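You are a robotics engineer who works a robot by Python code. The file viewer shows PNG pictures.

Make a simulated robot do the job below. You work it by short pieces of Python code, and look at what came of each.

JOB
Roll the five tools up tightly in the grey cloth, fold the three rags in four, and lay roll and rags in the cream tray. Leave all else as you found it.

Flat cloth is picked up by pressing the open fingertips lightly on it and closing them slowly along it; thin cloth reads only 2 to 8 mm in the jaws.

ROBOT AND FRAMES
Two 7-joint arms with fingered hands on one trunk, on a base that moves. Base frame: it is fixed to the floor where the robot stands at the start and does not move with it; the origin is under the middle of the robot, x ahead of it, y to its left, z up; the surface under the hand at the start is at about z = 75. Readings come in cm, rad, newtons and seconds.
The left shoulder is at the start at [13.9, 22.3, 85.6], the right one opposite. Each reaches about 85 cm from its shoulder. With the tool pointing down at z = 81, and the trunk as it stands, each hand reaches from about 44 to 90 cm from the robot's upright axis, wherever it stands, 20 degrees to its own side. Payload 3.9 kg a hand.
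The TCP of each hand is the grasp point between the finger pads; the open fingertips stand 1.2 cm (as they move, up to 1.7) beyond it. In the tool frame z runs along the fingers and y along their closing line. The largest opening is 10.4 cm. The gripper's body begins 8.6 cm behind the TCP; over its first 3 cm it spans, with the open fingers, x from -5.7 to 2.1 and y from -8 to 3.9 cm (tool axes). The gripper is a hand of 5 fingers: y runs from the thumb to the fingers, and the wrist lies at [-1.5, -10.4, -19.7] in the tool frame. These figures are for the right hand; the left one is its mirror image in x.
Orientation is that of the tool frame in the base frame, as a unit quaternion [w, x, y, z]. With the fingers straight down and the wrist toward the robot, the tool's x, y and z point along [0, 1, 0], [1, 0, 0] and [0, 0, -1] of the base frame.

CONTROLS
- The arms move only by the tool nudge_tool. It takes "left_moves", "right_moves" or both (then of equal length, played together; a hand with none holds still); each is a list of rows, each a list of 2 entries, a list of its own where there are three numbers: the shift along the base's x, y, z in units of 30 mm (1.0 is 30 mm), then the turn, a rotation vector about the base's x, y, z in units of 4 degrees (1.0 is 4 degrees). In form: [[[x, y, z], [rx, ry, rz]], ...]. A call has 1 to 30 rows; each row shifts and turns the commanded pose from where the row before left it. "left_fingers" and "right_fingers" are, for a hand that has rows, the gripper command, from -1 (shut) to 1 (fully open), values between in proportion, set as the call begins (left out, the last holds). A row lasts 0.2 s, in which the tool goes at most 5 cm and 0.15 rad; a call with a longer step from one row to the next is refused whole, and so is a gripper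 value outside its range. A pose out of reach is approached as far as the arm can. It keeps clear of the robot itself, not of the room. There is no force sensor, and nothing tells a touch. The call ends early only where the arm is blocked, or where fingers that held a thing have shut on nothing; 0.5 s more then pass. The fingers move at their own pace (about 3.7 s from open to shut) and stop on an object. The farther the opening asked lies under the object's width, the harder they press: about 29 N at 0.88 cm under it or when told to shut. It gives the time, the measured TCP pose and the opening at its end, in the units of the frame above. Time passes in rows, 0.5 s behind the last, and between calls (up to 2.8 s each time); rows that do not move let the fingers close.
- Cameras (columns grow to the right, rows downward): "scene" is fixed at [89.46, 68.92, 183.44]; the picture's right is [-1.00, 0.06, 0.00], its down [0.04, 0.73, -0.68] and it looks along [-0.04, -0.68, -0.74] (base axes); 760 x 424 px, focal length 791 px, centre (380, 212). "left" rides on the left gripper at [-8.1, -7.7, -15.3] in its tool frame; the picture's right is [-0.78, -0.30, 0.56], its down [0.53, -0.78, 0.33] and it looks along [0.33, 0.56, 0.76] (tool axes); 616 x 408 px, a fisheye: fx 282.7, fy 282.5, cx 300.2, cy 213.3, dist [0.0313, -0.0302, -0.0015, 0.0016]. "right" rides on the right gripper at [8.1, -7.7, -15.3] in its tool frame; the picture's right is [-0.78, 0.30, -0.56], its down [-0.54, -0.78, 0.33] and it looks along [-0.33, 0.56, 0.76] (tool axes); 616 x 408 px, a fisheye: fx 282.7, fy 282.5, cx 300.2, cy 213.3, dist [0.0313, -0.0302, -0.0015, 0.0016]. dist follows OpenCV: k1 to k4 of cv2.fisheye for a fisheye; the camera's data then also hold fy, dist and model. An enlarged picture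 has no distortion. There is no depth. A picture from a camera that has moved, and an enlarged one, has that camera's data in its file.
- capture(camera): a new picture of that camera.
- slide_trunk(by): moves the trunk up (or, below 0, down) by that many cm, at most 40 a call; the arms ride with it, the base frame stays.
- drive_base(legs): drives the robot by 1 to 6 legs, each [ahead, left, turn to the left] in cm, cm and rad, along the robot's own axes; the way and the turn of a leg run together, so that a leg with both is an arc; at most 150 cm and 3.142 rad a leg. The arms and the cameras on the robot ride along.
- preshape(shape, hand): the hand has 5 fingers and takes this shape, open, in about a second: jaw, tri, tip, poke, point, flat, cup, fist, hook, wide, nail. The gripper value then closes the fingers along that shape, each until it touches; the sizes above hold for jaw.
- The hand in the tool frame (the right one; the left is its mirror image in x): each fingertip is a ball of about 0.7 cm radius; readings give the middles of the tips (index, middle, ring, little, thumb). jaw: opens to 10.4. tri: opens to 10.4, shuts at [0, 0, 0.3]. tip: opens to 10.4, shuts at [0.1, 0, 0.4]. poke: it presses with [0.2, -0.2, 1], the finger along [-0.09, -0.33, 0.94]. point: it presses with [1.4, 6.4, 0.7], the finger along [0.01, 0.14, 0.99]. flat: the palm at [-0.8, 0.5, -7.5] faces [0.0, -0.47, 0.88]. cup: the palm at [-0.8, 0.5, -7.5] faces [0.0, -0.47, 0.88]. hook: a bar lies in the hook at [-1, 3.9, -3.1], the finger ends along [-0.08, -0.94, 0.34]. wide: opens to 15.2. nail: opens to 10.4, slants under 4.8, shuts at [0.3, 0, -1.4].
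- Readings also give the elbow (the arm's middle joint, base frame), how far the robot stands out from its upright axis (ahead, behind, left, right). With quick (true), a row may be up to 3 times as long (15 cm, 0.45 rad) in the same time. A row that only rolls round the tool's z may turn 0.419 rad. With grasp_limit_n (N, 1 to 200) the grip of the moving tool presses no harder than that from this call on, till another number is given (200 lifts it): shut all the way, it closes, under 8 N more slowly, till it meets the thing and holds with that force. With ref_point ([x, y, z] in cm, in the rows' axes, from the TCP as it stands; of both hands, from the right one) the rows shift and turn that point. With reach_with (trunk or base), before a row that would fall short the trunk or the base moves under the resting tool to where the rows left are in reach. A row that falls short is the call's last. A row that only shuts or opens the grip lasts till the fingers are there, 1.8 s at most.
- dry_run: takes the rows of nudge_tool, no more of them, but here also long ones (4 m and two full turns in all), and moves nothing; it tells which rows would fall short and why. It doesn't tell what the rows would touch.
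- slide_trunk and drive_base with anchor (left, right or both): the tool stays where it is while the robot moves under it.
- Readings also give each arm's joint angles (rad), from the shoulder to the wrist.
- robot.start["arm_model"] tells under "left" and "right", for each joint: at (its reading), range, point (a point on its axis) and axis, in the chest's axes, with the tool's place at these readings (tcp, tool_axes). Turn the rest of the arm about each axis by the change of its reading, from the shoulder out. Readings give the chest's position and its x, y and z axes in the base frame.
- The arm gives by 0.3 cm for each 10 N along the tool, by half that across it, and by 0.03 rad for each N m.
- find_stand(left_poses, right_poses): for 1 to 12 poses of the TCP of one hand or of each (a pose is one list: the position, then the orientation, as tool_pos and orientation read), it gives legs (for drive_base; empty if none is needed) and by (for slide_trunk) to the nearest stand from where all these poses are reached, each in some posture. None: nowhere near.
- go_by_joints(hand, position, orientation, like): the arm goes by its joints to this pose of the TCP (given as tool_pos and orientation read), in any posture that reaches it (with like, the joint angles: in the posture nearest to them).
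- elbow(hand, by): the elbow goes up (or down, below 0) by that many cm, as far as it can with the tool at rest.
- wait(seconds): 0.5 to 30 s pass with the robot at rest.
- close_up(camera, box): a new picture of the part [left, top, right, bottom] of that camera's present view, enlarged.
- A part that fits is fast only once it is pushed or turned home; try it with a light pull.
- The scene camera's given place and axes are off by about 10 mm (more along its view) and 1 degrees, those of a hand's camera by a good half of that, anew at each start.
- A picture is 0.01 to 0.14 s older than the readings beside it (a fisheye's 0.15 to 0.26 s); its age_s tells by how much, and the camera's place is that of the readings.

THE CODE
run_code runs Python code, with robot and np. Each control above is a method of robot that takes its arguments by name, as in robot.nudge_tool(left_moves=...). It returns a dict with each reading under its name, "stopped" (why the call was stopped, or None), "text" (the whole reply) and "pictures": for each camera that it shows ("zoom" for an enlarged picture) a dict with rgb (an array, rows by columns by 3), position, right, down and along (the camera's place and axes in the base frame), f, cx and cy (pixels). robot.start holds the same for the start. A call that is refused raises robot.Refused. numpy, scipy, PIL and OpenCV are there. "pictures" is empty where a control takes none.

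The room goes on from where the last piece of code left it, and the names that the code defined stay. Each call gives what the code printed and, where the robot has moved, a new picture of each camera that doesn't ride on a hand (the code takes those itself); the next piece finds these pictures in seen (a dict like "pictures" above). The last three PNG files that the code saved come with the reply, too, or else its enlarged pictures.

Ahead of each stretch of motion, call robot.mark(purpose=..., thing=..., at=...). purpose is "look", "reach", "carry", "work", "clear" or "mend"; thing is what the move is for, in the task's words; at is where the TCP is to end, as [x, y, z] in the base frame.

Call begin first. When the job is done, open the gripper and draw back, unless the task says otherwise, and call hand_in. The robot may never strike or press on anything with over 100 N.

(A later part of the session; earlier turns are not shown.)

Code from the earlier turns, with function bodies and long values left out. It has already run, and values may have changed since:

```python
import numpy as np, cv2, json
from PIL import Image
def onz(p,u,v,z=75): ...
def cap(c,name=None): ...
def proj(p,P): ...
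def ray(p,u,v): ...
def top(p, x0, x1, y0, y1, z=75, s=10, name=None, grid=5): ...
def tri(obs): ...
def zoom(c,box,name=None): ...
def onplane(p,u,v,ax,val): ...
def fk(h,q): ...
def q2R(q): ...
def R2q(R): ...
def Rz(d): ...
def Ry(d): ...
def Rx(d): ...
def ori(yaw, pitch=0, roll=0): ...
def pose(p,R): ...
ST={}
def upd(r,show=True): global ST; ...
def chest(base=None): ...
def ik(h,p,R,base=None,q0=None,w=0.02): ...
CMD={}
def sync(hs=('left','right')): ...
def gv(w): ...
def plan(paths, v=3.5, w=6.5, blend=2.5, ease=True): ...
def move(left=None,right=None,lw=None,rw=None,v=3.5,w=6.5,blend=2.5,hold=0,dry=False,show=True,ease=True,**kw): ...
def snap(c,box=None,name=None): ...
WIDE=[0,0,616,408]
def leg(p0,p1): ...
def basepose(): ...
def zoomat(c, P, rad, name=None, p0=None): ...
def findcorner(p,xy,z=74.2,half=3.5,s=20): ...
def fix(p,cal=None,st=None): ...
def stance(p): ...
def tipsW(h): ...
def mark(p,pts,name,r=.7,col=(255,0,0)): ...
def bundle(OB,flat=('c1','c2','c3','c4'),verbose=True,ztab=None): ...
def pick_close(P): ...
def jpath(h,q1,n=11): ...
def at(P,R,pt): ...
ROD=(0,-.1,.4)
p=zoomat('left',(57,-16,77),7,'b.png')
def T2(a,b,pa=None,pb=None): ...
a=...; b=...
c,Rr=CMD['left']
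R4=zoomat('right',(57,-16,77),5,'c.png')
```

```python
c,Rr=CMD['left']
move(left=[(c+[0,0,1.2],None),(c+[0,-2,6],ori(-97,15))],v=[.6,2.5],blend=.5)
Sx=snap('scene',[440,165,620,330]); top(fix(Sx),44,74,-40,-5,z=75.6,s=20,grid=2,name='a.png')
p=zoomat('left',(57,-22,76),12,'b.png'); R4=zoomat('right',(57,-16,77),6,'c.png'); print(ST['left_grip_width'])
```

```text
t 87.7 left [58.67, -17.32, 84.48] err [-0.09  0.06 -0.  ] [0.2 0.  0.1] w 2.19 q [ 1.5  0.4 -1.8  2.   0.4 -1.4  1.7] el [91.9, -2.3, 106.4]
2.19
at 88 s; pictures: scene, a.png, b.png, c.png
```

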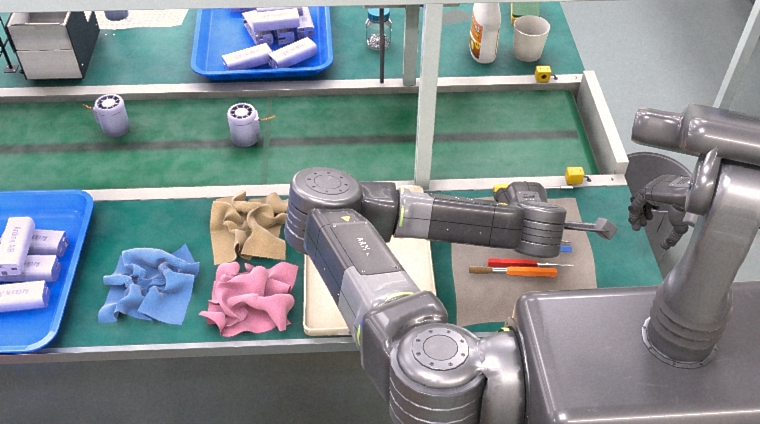

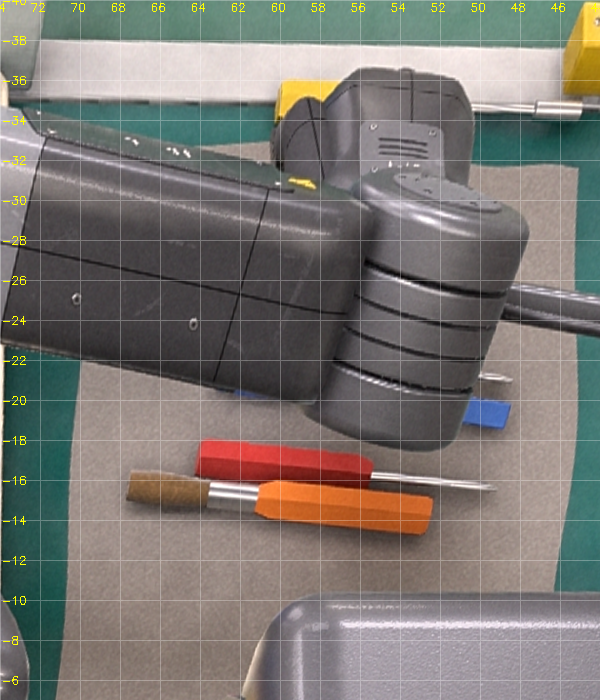

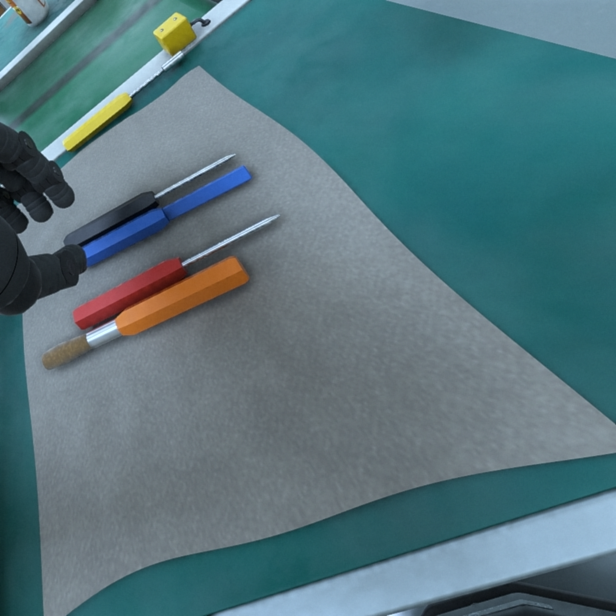

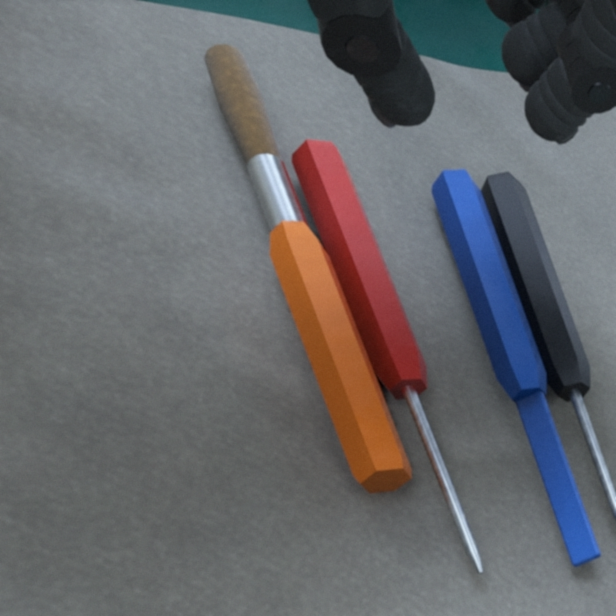

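```python
p=zoomat('left',(53,-34,75.5),7,'a.png'); R4=zoomat('right',(52,-34,75.5),6,'b.png'); Sx=snap('scene',[480,160,610,225],'c.png')
print(ST['right_tool_pos'],fix(p)['position'],fix(R4)['position'])
```

```text
[37.9, -14.02, 84.98] [51.41533783 -4.65670452 97.22831908] [ 39.90615563  -2.18774366 100.7429932 ]
at 88 s; pictures: a.png, b.png, c.png
```

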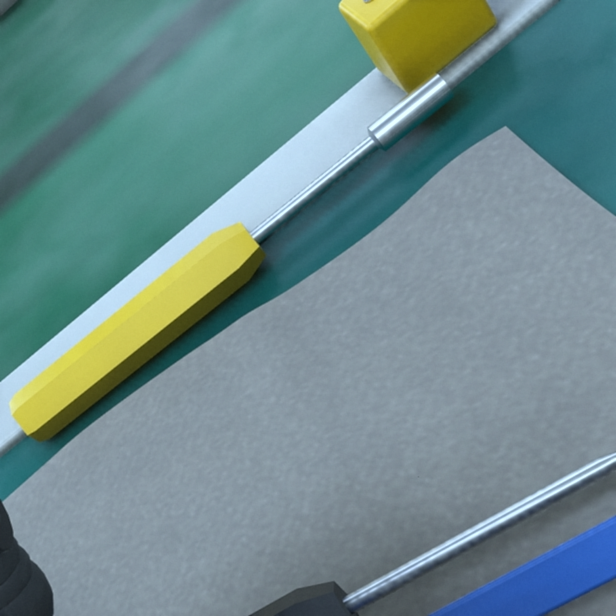

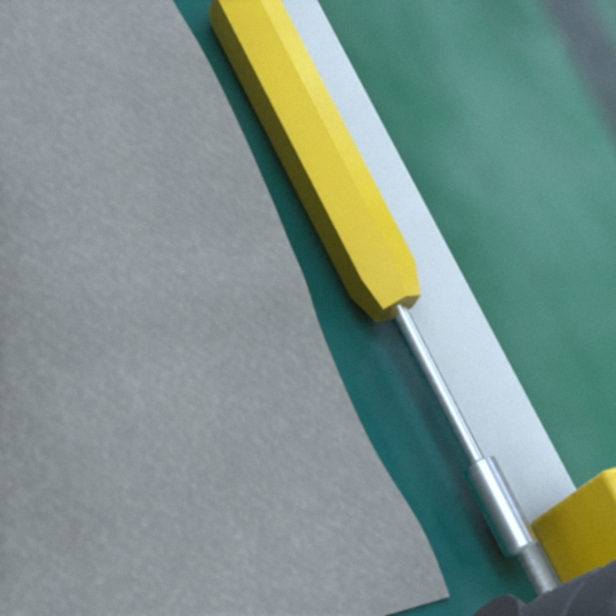

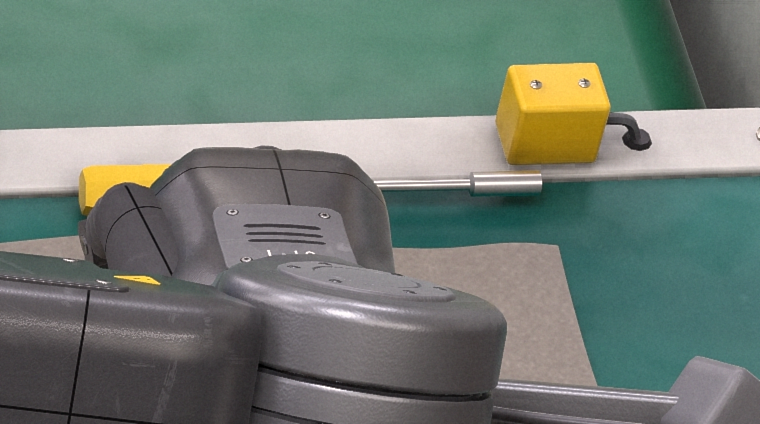

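```python
def T3(a,b,c):
    X,e=tri([(fix(p),*a),(fix(R4),*b),(fix(Sx),*c)]); return X.round(2),e
print('sock end',T3((443,84),(521,549),(542,182)))
print('sock start',T3((376,138),(483,464),(471,183)))
print('neck',T2((254,237),(399,309)))
print('cloth c2',T3((506,127),(449,598),(557,245)))
print('sensor foot',T3((407,91),(531,527),(508,163)))
print('butt',onz(fix(p),27,421,75.55).round(2),onz(fix(Sx),84,192,75.55).round(2))
a=top(fix(p),42,64,-41,-29,z=75.55,s=32,grid=1); b=top(fix(p),42,64,-41,-29,z=74.9,s=32,grid=1); Image.fromarray(np.vstack([a,b])).save('a.png')
```

```text
sock end (array([ 44.99, -34.19,  75.9 ]), [0.09, 0.03, 0.09])
sock start (array([ 47.19, -34.5 ,  75.76]), [0.12, 0.08, 0.18])
neck (array([ 51.26, -34.34,  76.01]), 0.01)
cloth c2 (array([ 44.7 , -32.31,  74.9 ]), [0.13, 0.0, 0.14])
sensor foot (array([ 45.57, -35.83,  75.24]), [0.18, 0.06, 0.17])
butt [ 59.88 -35.21  75.55] [ 60.01 -34.85  75.55]
at 88 s; pictures: a.png
```

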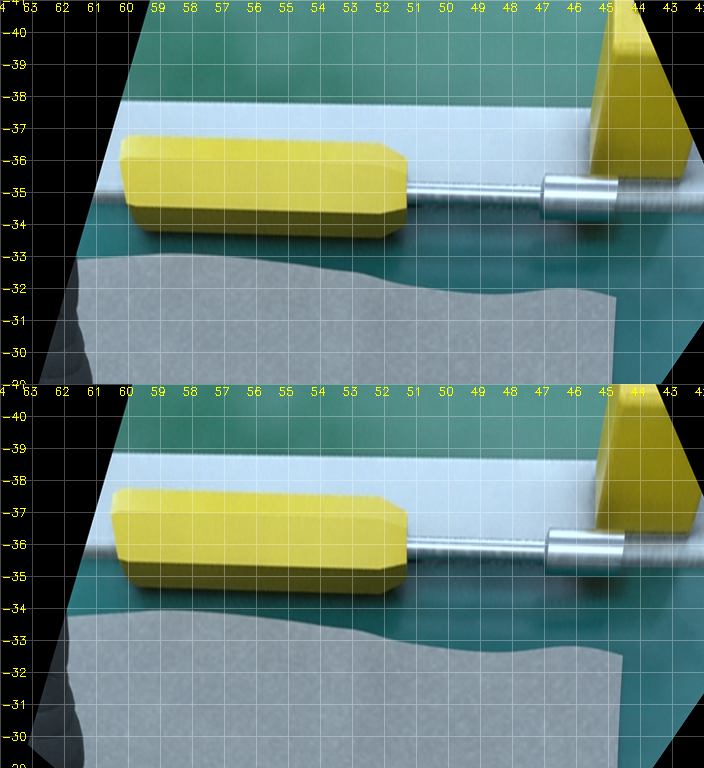

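```python
robot.mark(purpose='mend',thing='yellow nut driver that rolled away',at=[54.4,-34.7,76.35])
move(left=[((58,-31,82.5),ori(-93,6)),((54.4,-34.7,78.5),ori(-91.5,4))],lw=3.2,v=[3.5,2.5])
p=zoomat('left',(53,-34,75.5),5); mark(p,tipsW('left'),'b.png'); top(fix(p),42,64,-41,-29,z=75.65,s=32,grid=1,name='a.png'); R4=zoomat('right',(53,-34,76),5); mark(R4,tipsW('left'),'c.png');
```

```text
t 89.7 left [54.35, -34.63, 78.53] err [-0.05  0.07  0.03] [-0.2 -0.4 -0.2] w 3.29 q [ 1.4  0.  -1.7  0.9  0.8 -1.   1.2] el [79.0, -3.9, 104.7]
at 90 s; pictures: scene, b.png, a.png, c.png
```

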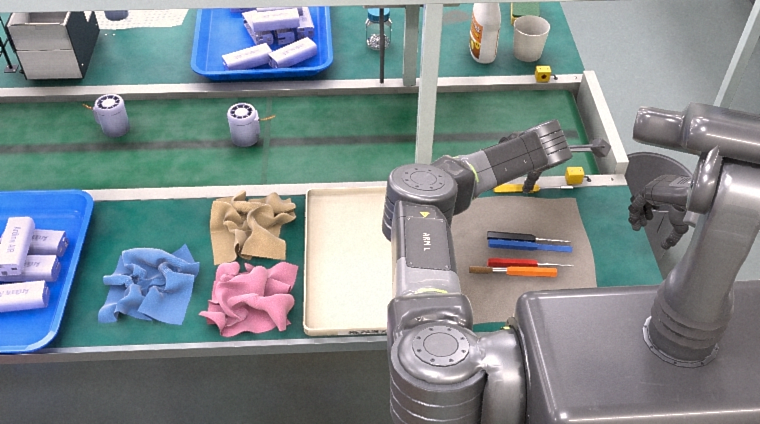

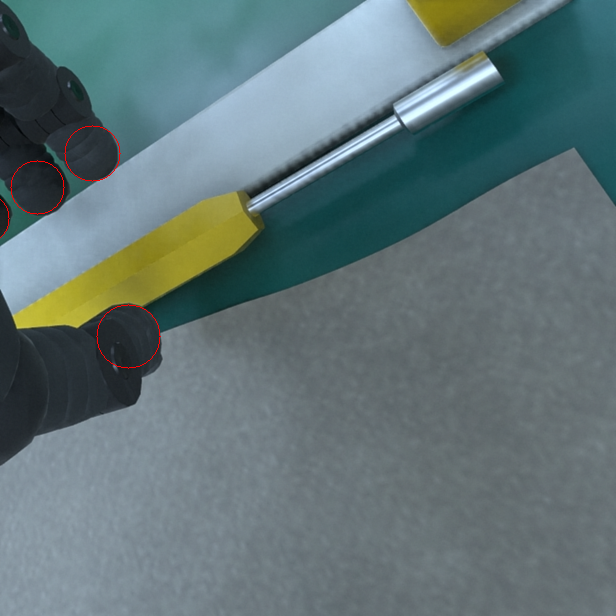

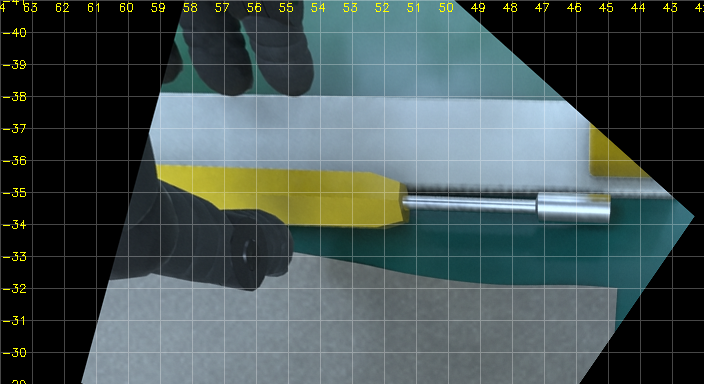

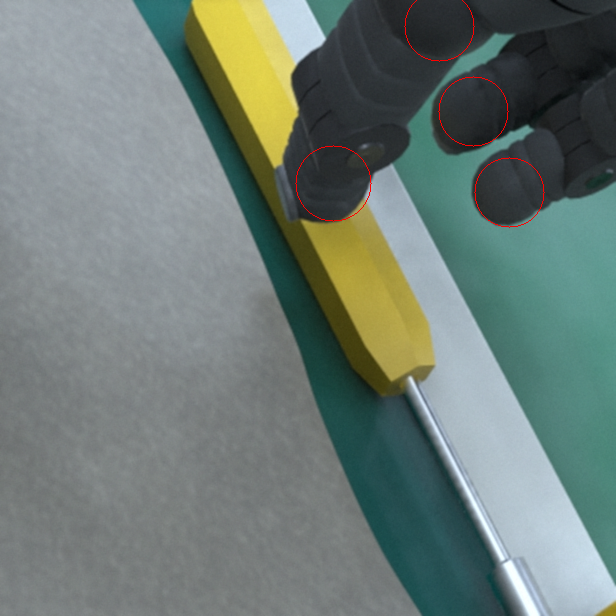

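```python
pick_close((54.4,-34.7,76.3))
p=zoomat('left',(53,-34,75.5),5,'b.png'); R4=zoomat('right',(53,-34,76),5,'c.png')
Sx=snap('scene',[440,165,620,330]); top(fix(Sx),44,74,-40,-5,z=75.6,s=20,grid=2,name='a.png');
```

```text
t 90.5 left [54.35, -34.61, 76.38] err [-0.05  0.09  0.08] [-0.2 -0.4 -0.2] w 3.31 q [ 1.4 -0.  -1.7  0.9  0.7 -0.9  1.2] el [78.4, -3.5, 103.4]
t 92.5 left [54.35, -34.62, 76.41] err [-0.05  0.08  0.11] [-0.2 -0.4 -0.3] w 0.93 q [ 1.4 -0.  -1.7  0.9  0.7 -0.9  1.2] el [78.3, -3.5, 103.4]
[[-0.62, 1.11, 0.37], [1.09, 0.99, 0.43], [2.75, 0.73, 0.05], [4.27, 0.63, -1.24], [-0.01, -1.62, 0.27]]
at 93 s; pictures: scene, b.png, c.png, a.png
```

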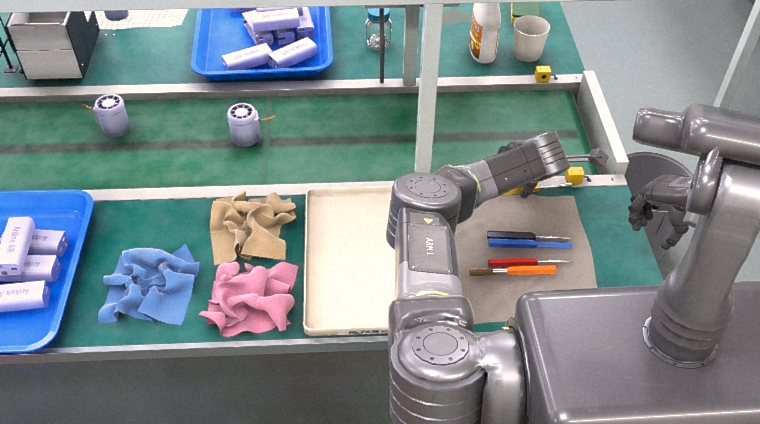

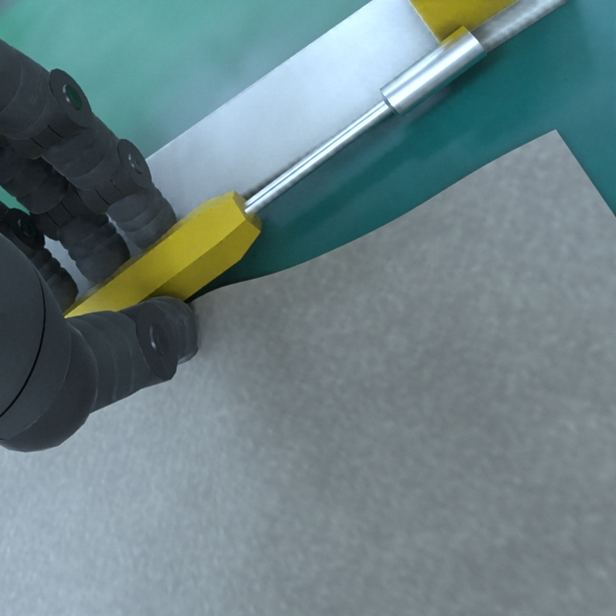

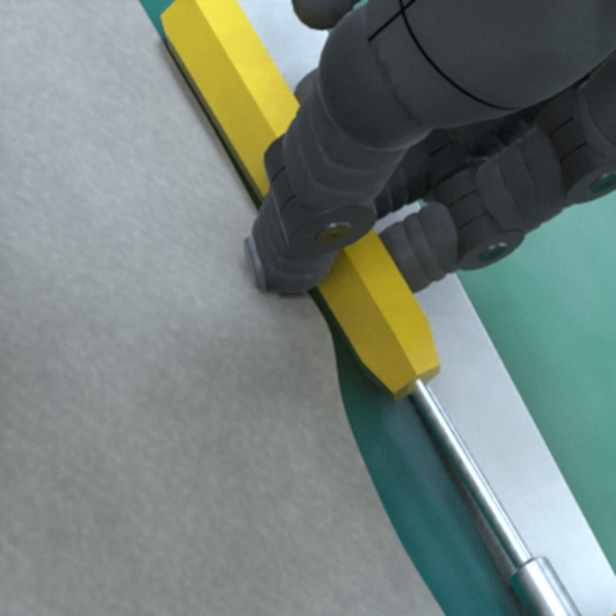

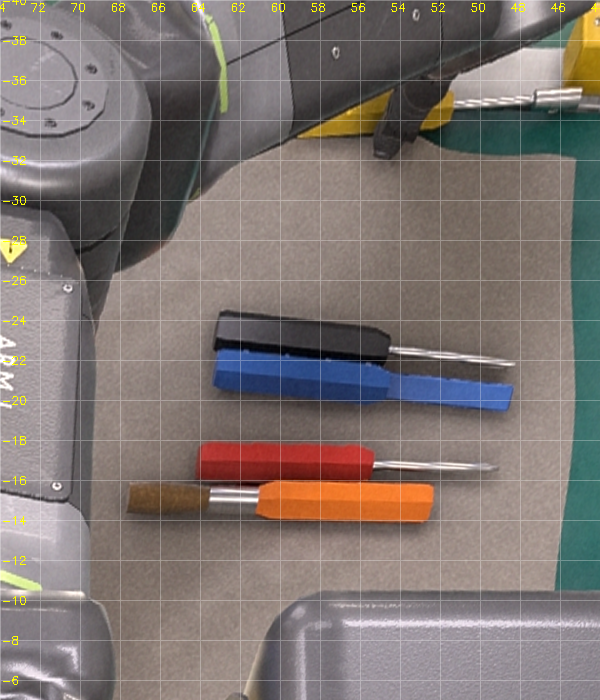

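```python
robot.mark(purpose='carry',thing='yellow nut driver',at=[58.8,-11.4,76.7])
move(left=[((54.8,-34.4,81),None),((59.5,-27,82),ori(-97,8)),((58.8,-11.4,81.5),ori(-100,12)),((58.8,-11.4,77.8),ori(-100,12))],v=[2,3.5,4,2])
p=zoomat('left',(57,-14,76),8,'b.png'); R4=zoomat('right',(56,-13,76),8,'c.png')
a=top(fix(p),44,72,-26,-2,z=77,s=20,grid=2); b=top(fix(p),44,72,-26,-2,z=75.6,s=20,grid=2); Image.fromarray(np.hstack([a,b])).save('a.png'); print(ST['left_fingertips'])
```

```text
t 95.3 left [58.79, -11.28, 77.8] err [-0.01  0.12  0.  ] [-0.  -0.2  0.2] w 0.82 q [ 1.3  0.4 -1.9  2.1  0.2 -1.5  1.7] el [92.0, -1.0, 102.0]
[[-0.55, 1.19, 0.44], [1.09, 0.99, 0.43], [2.75, 0.73, 0.05], [4.27, 0.63, -1.24], [-0.11, -1.56, 0.25]]
at 95 s; pictures: scene, b.png, c.png, a.png
```

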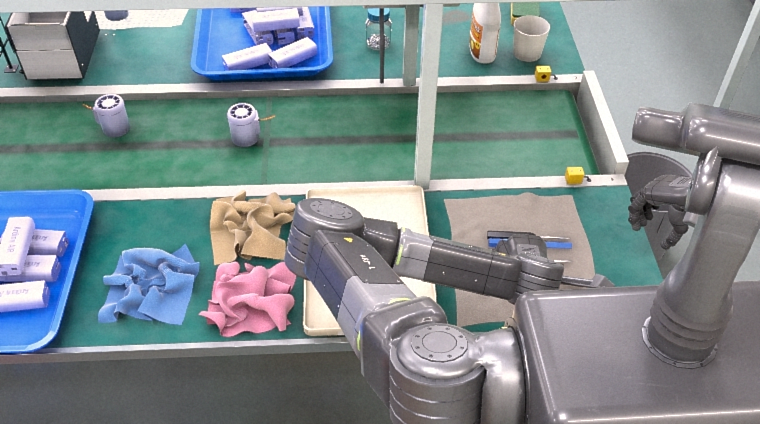

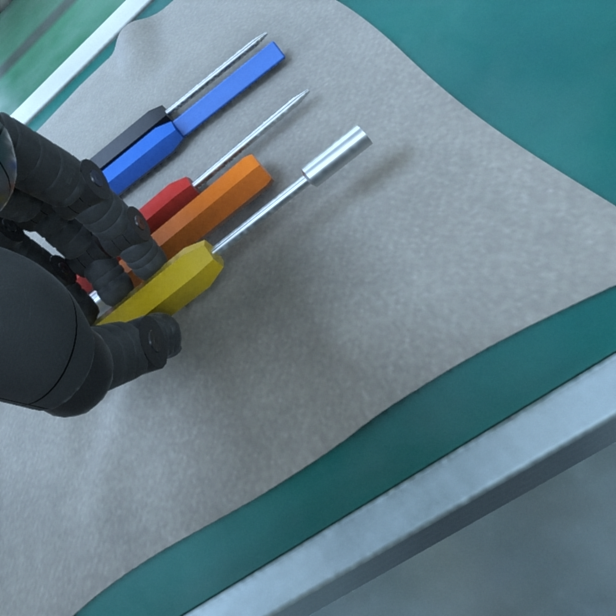

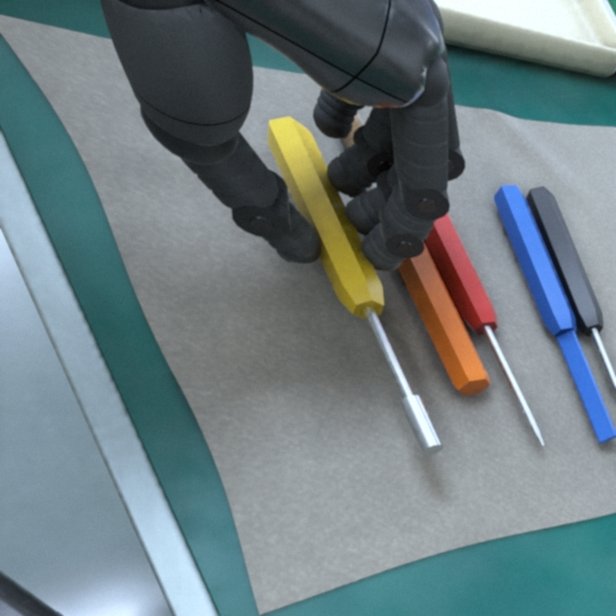

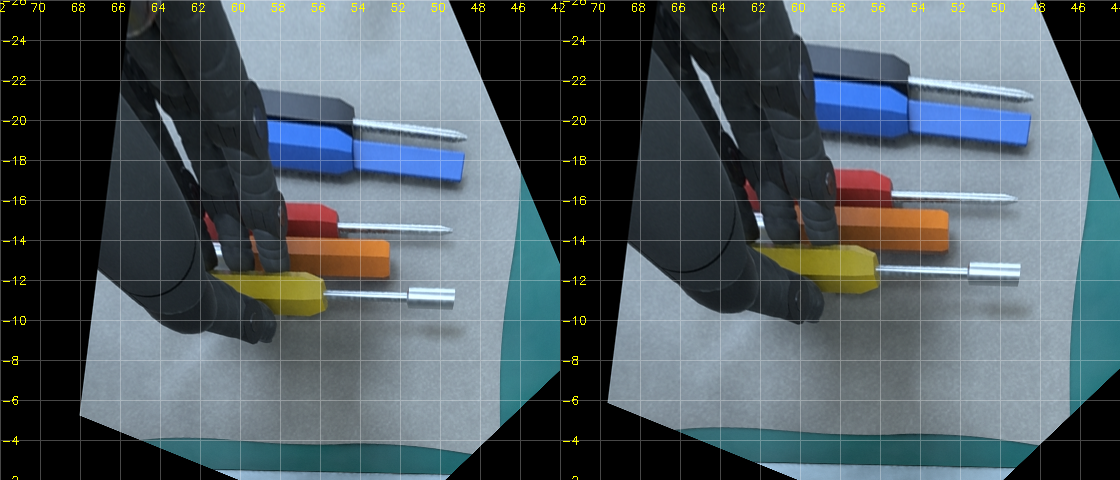

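```python
move(left=[((58.8,-11.15,76.7),ori(-100.5,12))],v=.6)
robot.mark(purpose='clear',thing='yellow nut driver',at=[69,-8,82])
move(left=[(None,None)],lw=2.0)
move(left=[((58.8,-11.1,79.5),None),((62,-10,82),ori(-106,6)),((69,-8,82),ori(-118,0))],v=[1,3,3],blend=1)
Sx=snap('scene',[430,165,620,335]); a=top(fix(Sx),42,76,-38,0,z=75,s=18,grid=2)
p=snap('left',WIDE); R4=zoomat('right',(58,-16,75),15); b=top(fix(R4),42,76,-38,0,z=75,s=18,grid=2)
Image.fromarray(np.hstack([a,b])).save('a.png'); Image.fromarray(R4['rgb']).save('b.png')
```

```text
t 96.1 left [58.77, -11.07, 76.69] err [-0.03  0.08 -0.01] [-0.  -0.3  0.3] w 0.82 q [ 1.3  0.4 -1.9  2.1  0.2 -1.4  1.7] el [92.0, -0.8, 101.4]
t 97.5 left [58.73, -11.08, 76.72] err [-0.07  0.07  0.02] [-0.  -0.3  0.3] w 2.0 q [ 1.3  0.4 -1.9  2.1  0.2 -1.4  1.7] el [91.9, -0.8, 101.4]
t 99.5 left [68.98, -7.88, 81.97] err [-0.02  0.12 -0.03] [-0.1 -0.1  0.1] w 1.85 q [ 1.6  0.9 -1.9  2.3  0.6 -1.   1.2] el [104.2, 5.3, 109.5]
at 100 s; pictures: scene, a.png, b.png
```

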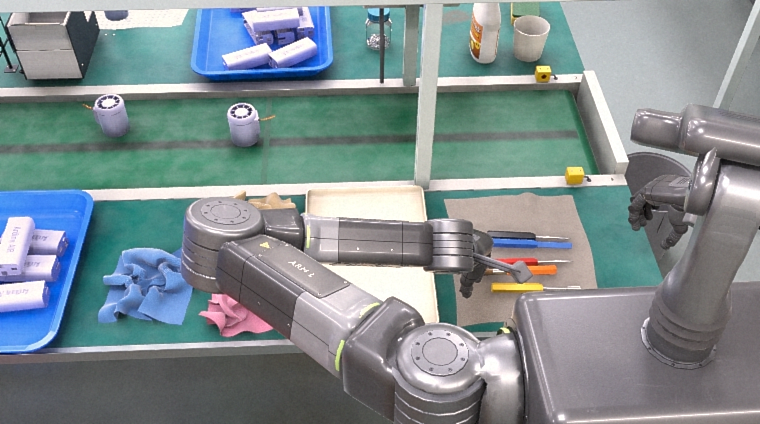

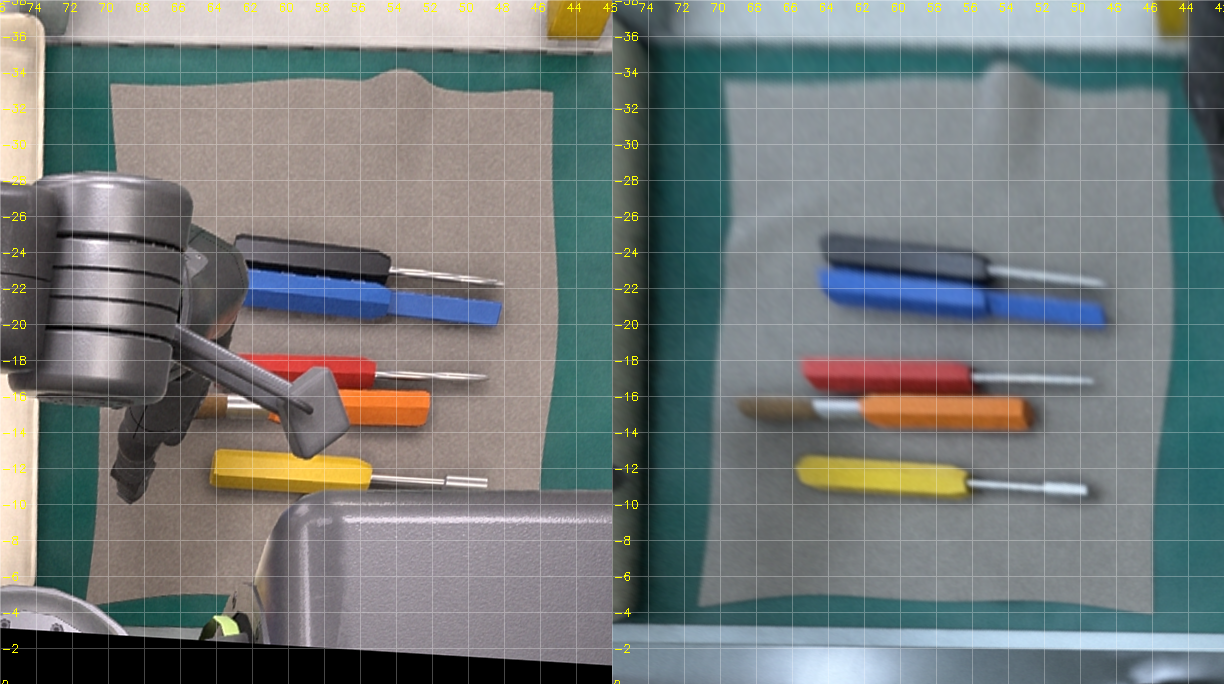

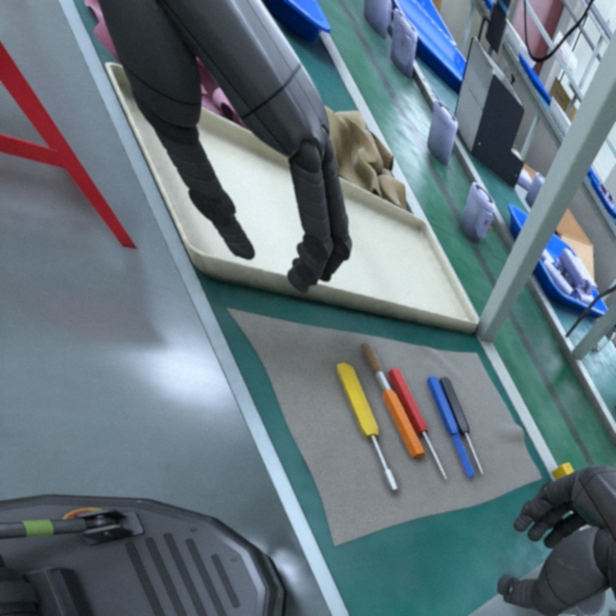

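```python
def corner_pose(h,C,yaw,d=2.3,z=76.2,pitch=2,lat=.2):
    R=ori(yaw,pitch); u=Rz(yaw)@[1,0,0]; s=Rz(yaw)@[0,1,0]*(-1 if h=='left' else 1)
    return np.array([C[0],C[1],z])+u*d+s*lat,R
PL,RL=corner_pose('left',(71.1,-4.4),-135); PR,RR=corner_pose('right',(45.9,-4.0),-45); print(PL,PR)
robot.mark(purpose='reach',thing='near corners of the grey cloth',at=PL.tolist())
up=np.array([0,0,1.])
move(left=[(PL+2*up,RL)],right=[(PR+2*up,RR)],lw=1.9,rw=1.9,dry=True)
move(left=[(PL+2*up,RL)],right=[(PR+2*up,RR)],lw=1.9,rw=1.9)
a=zoomat('left',PL-up,4); b=zoomat('right',PR-up,4)
Image.fromarray(np.hstack([mark(a,tipsW('left'),None),mark(b,tipsW('right'),None)])).save('b.png')
Image.fromarray(np.hstack([top(fix(a),64,76,-12,0,z=75,s=40,grid=1),top(fix(b),41,53,-12,0,z=75,s=40,grid=1)])).save('a.png')
print(tipsW('left').round(2),tipsW('right').round(2))
```

```text
[69.33223305 -5.88492424 76.2       ] [47.66776695 -5.48492424 76.2       ]
dry 6 every row is in reach
left fingertips at the last pose, as now bent (base frame): [[67.7, -6.6, 77.8], [68.9, -7.8, 77.8], [70.1, -9.0, 78.2], [70.9, -10.2, 79.4], [70.5, -4.5, 77.8]]
right fingertips at the last pose, as now bent (base frame): [[50.0, -7.0, 77.9], [48.8, -8.2, 77.9], [47.8, -9.4, 78.3], [46.7, -10.7, 79.5], [45.7, -3.6, 77.8]]
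t 102.0 left [69.27, -5.83, 78.21] err [-0.06  0.05  0.01] [-0.  -0.1  0.2] w 1.85 q [ 1.5  0.9 -2.   2.3  0.6 -0.7  1. ] el [105.7, 7.1, 108.8]
t 102.0 right [47.61, -5.55, 78.19] err [-0.06 -0.07 -0.01] [ 0.2 -0.1  0.2] w 1.71 q [ 1.3  1.  -1.7  2.3  0.6 -0.8  0.8] el [10.3, 9.1, 104.9]
[[ 67.64  -6.58  77.87]
 [ 68.82  -7.81  77.89]
 [ 70.04  -9.02  78.24]
 [ 70.98 -10.21  79.53]
 [ 70.46  -4.49  77.89]] [[49.31 -6.37 77.81]
 [48.01 -7.45 77.84]
 [46.93 -8.66 78.24]
 [46.07 -9.99 79.44]
 [46.4  -4.36 77.88]]
at 102 s; pictures: scene, b.png, a.png
```

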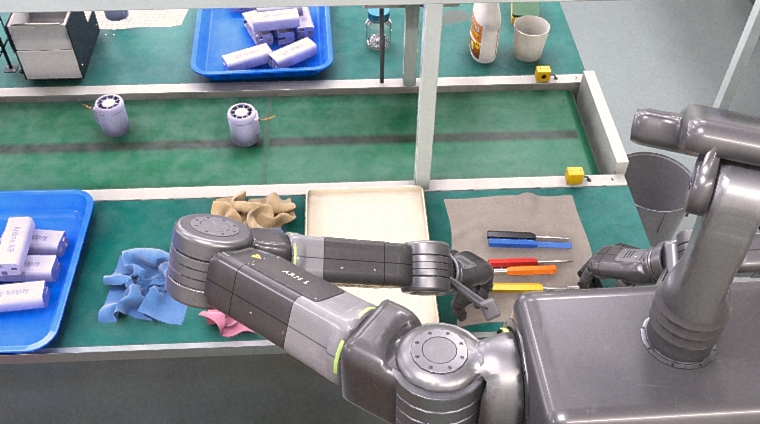

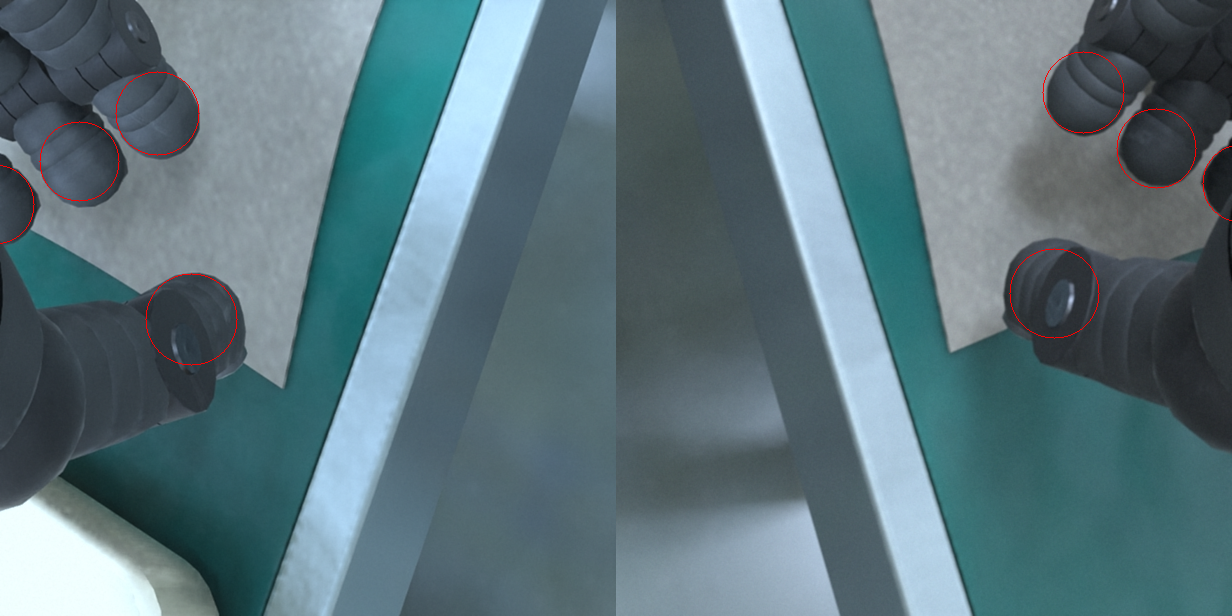

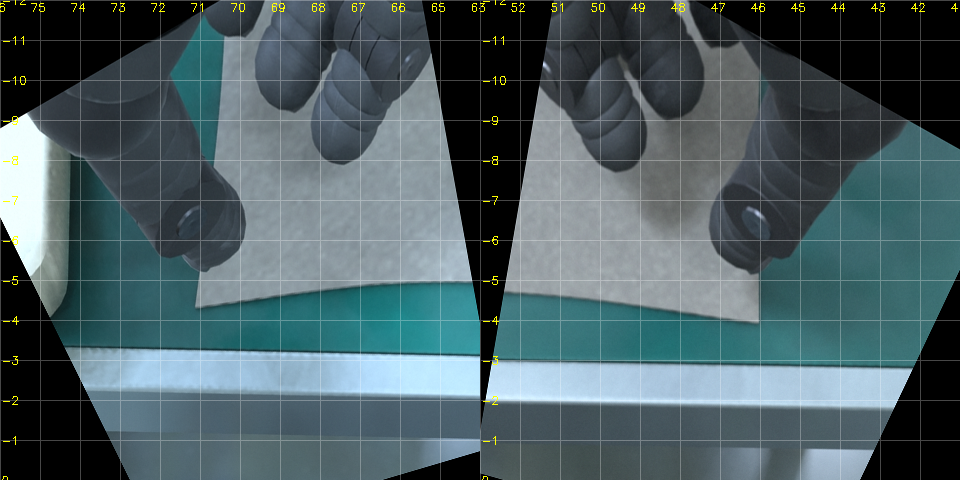

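```python
PL=PL+[0,-.35,0]; PR=PR+[0.05,-.1,0]
move(left=[(PL,None)],right=[(PR,None)],v=1)
uL=Rz(-135)@[1,0,0]; uR=Rz(-45)@[1,0,0]
move(left=[(PL+.5*uL,None)],right=[(PR+.5*uR,None)],lw=0,rw=0,v=.12,ease=False,hold=2,grasp_limit_n=20)
a=zoomat('left',PL-up,4); b=zoomat('right',PR-up,4)
Image.fromarray(np.hstack([a['rgb'],b['rgb']])).save('b.png'); print(ST['left_fingertips'],ST['right_fingertips'])
```

```text
t 103.3 left [69.29, -6.09, 76.32] err [-0.04  0.14  0.12] [-0.  -0.1  0.2] w 1.83 q [ 1.5  0.9 -2.   2.2  0.5 -0.7  1. ] el [105.3, 7.0, 107.6]
t 103.3 right [47.69, -5.62, 76.32] err [-0.03 -0.04  0.12] [ 0.2 -0.1  0.2] w 1.72 q [ 1.3  0.9 -1.7  2.2  0.6 -0.8  0.8] el [10.6, 9.1, 103.9]
t 106.3 left [68.96, -6.46, 76.23] err [-0.02  0.13  0.03] [ 0.  -0.2  0.2] w 0.0 q [ 1.5  0.9 -2.   2.2  0.5 -0.7  1. ] el [105.0, 6.6, 107.5]
t 106.3 right [48.05, -5.97, 76.26] err [-0.02 -0.03  0.06] [ 0.1 -0.2  0.2] w 0.0 q [ 1.3  0.9 -1.8  2.2  0.6 -0.8  0.8] el [11.0, 8.6, 104.1]
[[-0.81, 0.31, 0.44], [0.95, -0.1, 0.5], [2.77, 0.03, 0.1], [4.15, 0.1, -1.2], [-0.03, 0.0, 0.33]] [[0.82, 0.23, 0.35], [-1.14, 0.02, 0.44], [-2.79, -0.06, 0.04], [-4.32, 0.16, -1.22], [-0.23, -0.03, 0.32]]
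at 106 s; pictures: scene, b.png
```

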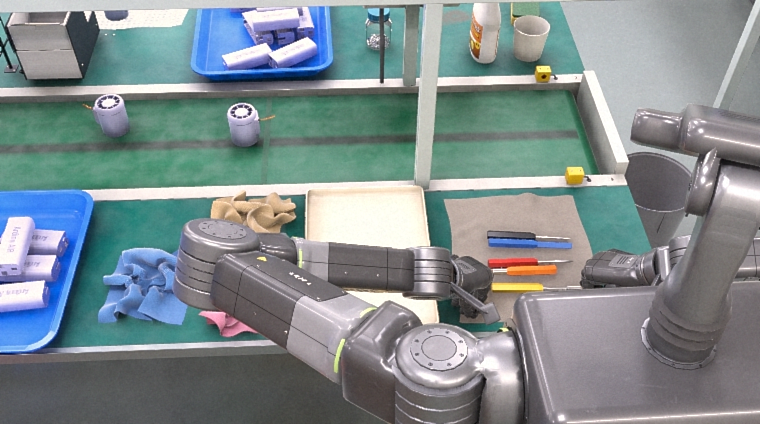

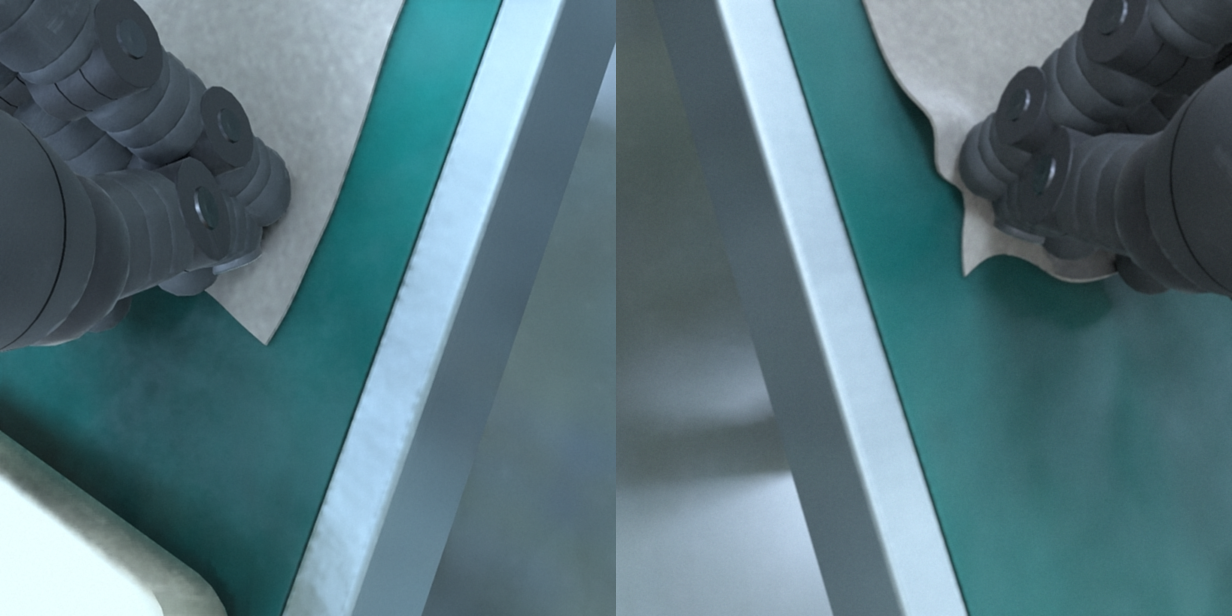

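```python
a=zoomat('left',PL-up,6); b=zoomat('right',PR-up,6)
Image.fromarray(np.hstack([top(fix(a),64,76,-12,0,z=75,s=40,grid=1),top(fix(b),41,53,-12,0,z=75,s=40,grid=1)])).save('a.png')
c1=zoomat('left',PR-up,4); c2=zoomat('right',PL-up,4)
Image.fromarray(np.hstack([c1['rgb'],c2['rgb']])).save('b.png')
```

```text
at 106 s; pictures: a.png, b.png
```

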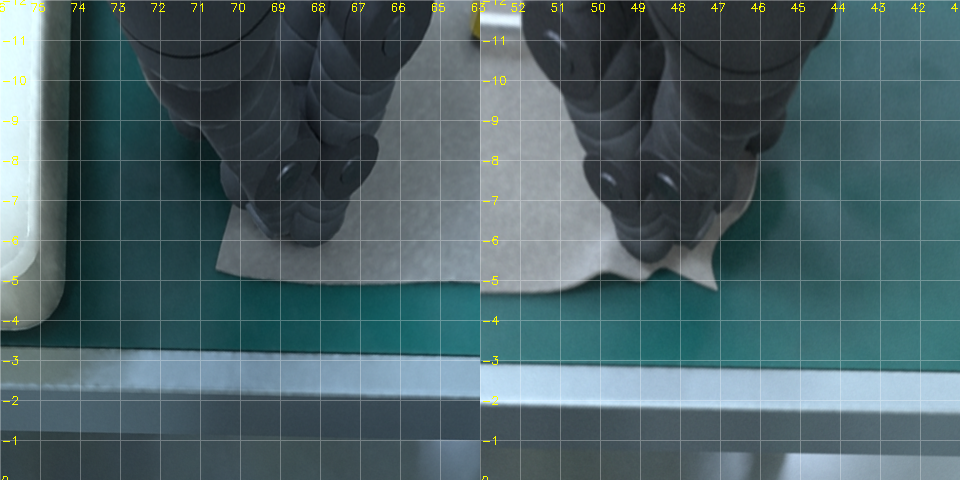

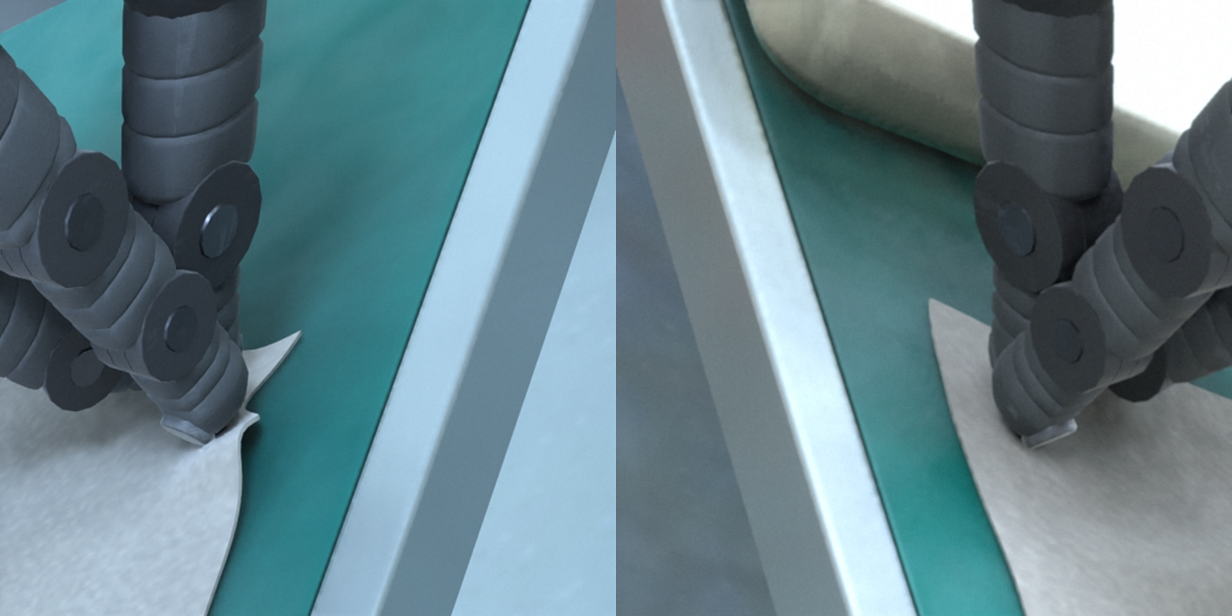

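```python
robot.mark(purpose='mend',thing='near left corner of the grey cloth',at=[68.6,-7,76])
PL,RL=corner_pose('left',(70.55,-5.3),-135,d=2.55,z=75.95,lat=.2)
move(left=[(CMD['left'][0]+1.3*up,None)],right=[(CMD['right'][0]+[.2,-.3,1.3],None)],v=1)
move(left=[(PL+1.5*up,None)],lw=2.3,hold=3)
c1=zoomat('left',PR-up,4); c2=zoomat('right',PL-up,4)
Image.fromarray(np.hstack([c1['rgb'],c2['rgb']])).save('b.png')
a=zoomat('left',PL-up,6); b=zoomat('right',PR-up,6)
Image.fromarray(np.hstack([top(fix(a),64,76,-12,0,z=75,s=40,grid=1),top(fix(b),41,53,-12,0,z=75,s=40,grid=1)])).save('a.png'); print(tipsW('left').round(2),ST['right_fingertips'])
```

```text
t 107.2 left [68.97, -6.51, 77.48] err [-0.01  0.08 -0.02] [-0.  -0.1  0.2] w 0.0 q [ 1.5  0.9 -2.   2.2  0.6 -0.7  1. ] el [105.2, 6.7, 108.2]
t 107.2 right [48.27, -6.29, 77.46] err [-0.   -0.05 -0.04] [ 0.2 -0.1  0.2] w 0.0 q [ 1.3  0.9 -1.8  2.2  0.6 -0.8  0.8] el [11.0, 8.3, 104.6]
t 108.6 left [68.57, -6.84, 77.38] err [-0.04  0.12 -0.07] [-0.  -0.1  0.2] w 2.22 q [ 1.5  0.9 -2.   2.2  0.6 -0.7  1. ] el [104.9, 6.3, 108.1]
[[ 66.89  -7.81  76.98]
 [ 67.97  -8.95  76.98]
 [ 69.23 -10.13  77.53]
 [ 70.1  -11.18  78.63]
 [ 69.98  -5.57  76.94]] [[0.7, 0.42, 0.38], [-1.09, 0.2, 0.4], [-2.85, 0.39, -0.05], [-4.3, 0.47, -1.22], [-0.07, -0.43, 0.22]]
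at 109 s; pictures: scene, b.png, a.png
```

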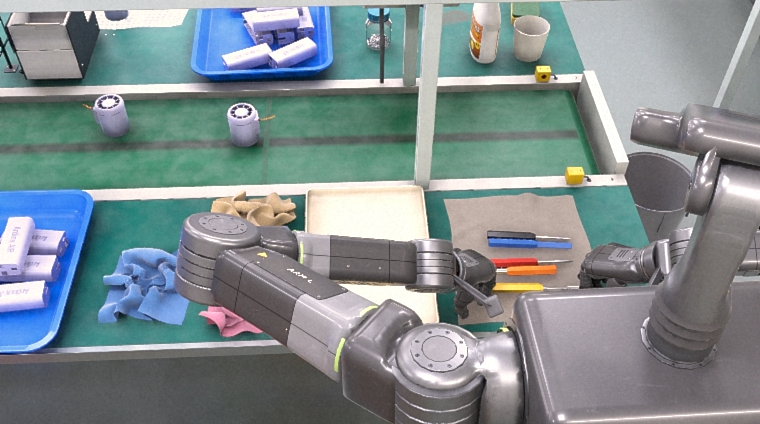

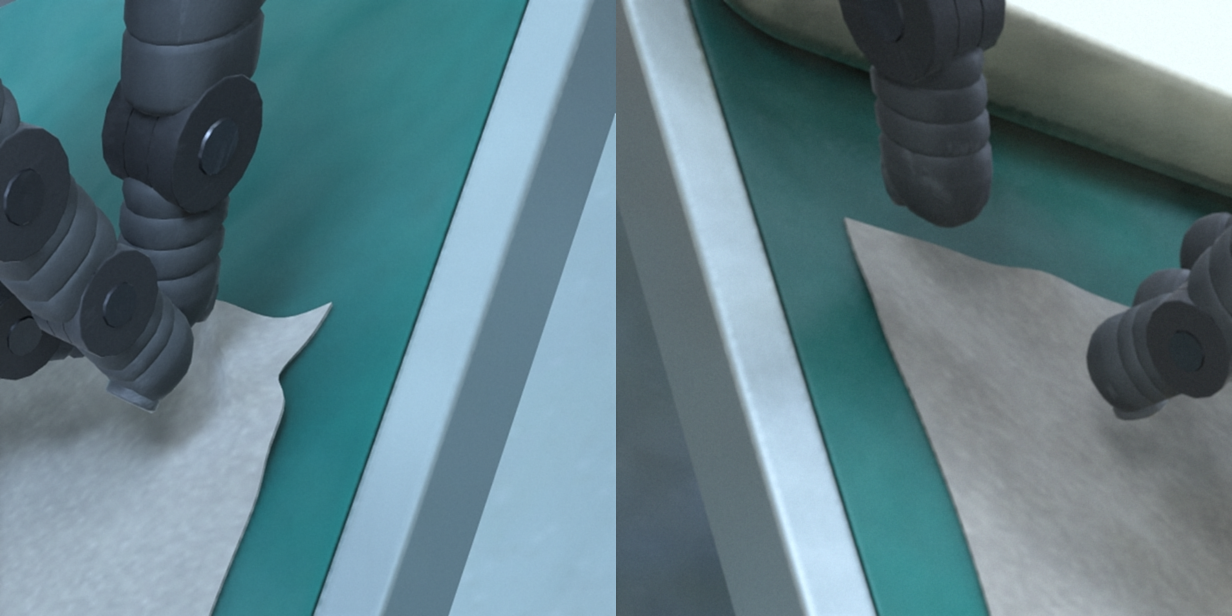

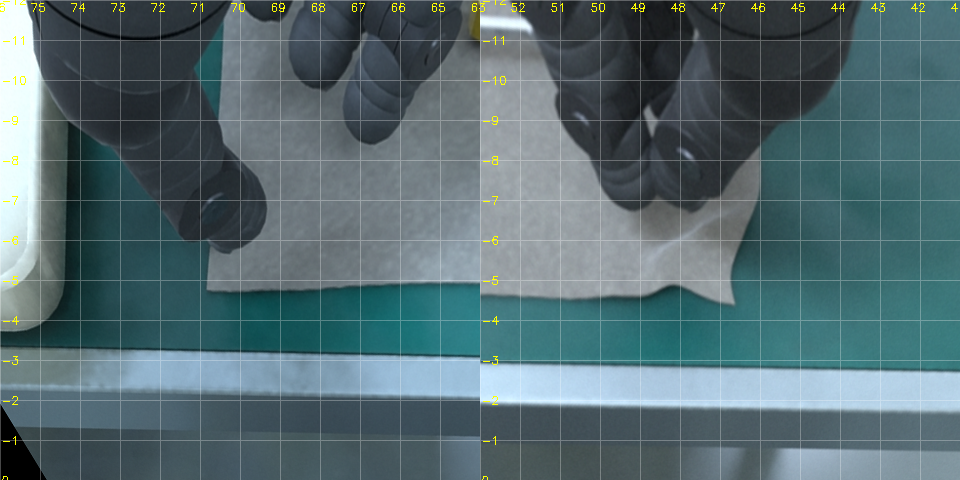

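```python
robot.mark(purpose='mend',thing='near corners of the grey cloth',at=[68.4,-7,75.9])
PL,RL=corner_pose('left',(70.8,-4.75),-135,d=3.15,z=75.9,lat=.2); PR,RR=corner_pose('right',(46.4,-4.3),-45,d=3.15,z=75.9,lat=.2)
move(left=[(PL+1.4*up,None)],right=[(PR+1.4*up,None)],lw=3.3,rw=3.3,hold=5)
move(left=[(PL,None)],right=[(PR,None)],v=1); print(tipsW('left').round(2),tipsW('right').round(2))
move(left=[(PL+.4*uL,None)],right=[(PR+.4*uR,None)],lw=0,rw=0,v=.05,ease=False,hold=6,grasp_limit_n=7.5)
c1=zoomat('left',PR-up,4); c2=zoomat('right',PL-up,4)
Image.fromarray(np.hstack([c1['rgb'],c2['rgb']])).save('b.png')
a=zoomat('left',PL-up,4); b=zoomat('right',PR-up,4)
Image.fromarray(np.hstack([a['rgb'],b['rgb']])).save('a.png'); print(ST['left_fingertips'],ST['right_fingertips'])
```

```text
t 110.0 left [68.39, -6.76, 77.28] err [-0.04  0.08 -0.02] [-0.  -0.1  0.2] w 3.21 q [ 1.5  0.9 -2.   2.2  0.6 -0.7  1. ] el [104.7, 6.2, 107.9]
t 110.0 right [48.8, -6.43, 77.24] err [ 0.03 -0.04 -0.06] [ 0.2 -0.1  0.2] w 3.32 q [ 1.3  0.9 -1.7  2.2  0.6 -0.8  0.8] el [11.4, 7.9, 104.3]
t 110.8 left [68.33, -6.7, 76.27] err [-0.1   0.14  0.37] [ 0.  -0.2  0.2] w 3.29 q [ 1.5  0.9 -2.   2.2  0.5 -0.7  1. ] el [104.4, 5.9, 107.6]
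t 110.8 right [48.84, -6.4, 76.26] err [ 0.07 -0.01  0.36] [ 0.2 -0.1  0.3] w 3.38 q [ 1.3  0.9 -1.8  2.2  0.6 -0.8  0.8] el [11.6, 7.9, 103.7]
[[ 66.22  -8.07  75.95]
 [ 67.41  -9.23  76.02]
 [ 68.67 -10.36  76.37]
 [ 69.62 -11.57  77.57]
 [ 70.09  -5.09  75.88]] [[ 50.97  -7.63  75.99]
 [ 49.81  -8.88  75.98]
 [ 48.56 -10.09  76.33]
 [ 47.66 -11.23  77.54]
 [ 47.14  -4.77  75.85]]
t 115.0 left [68.11, -6.88, 76.3] err [-0.04  0.24  0.4 ] [-0.1 -0.2  0.2] w 0.0 q [ 1.5  0.9 -2.   2.2  0.5 -0.7  1. ] el [104.2, 5.7, 107.5]
t 115.0 right [49.11, -6.63, 76.27] err [0.06 0.04 0.37] [ 0.1 -0.2  0.3] w 0.0 q [ 1.3  0.9 -1.7  2.2  0.6 -0.8  0.8] el [11.9, 7.6, 103.6]
[[-0.68, 0.15, 0.35], [0.99, -0.23, 0.31], [2.73, -0.02, 0.11], [4.17, 0.21, -1.22], [0.09, -0.61, 0.43]] [[0.66, 0.22, 0.37], [-1.1, -0.03, 0.38], [-2.86, -0.01, 0.06], [-4.33, 0.17, -1.15], [-0.08, -0.65, 0.29]]
at 115 s; pictures: scene, b.png, a.png
```

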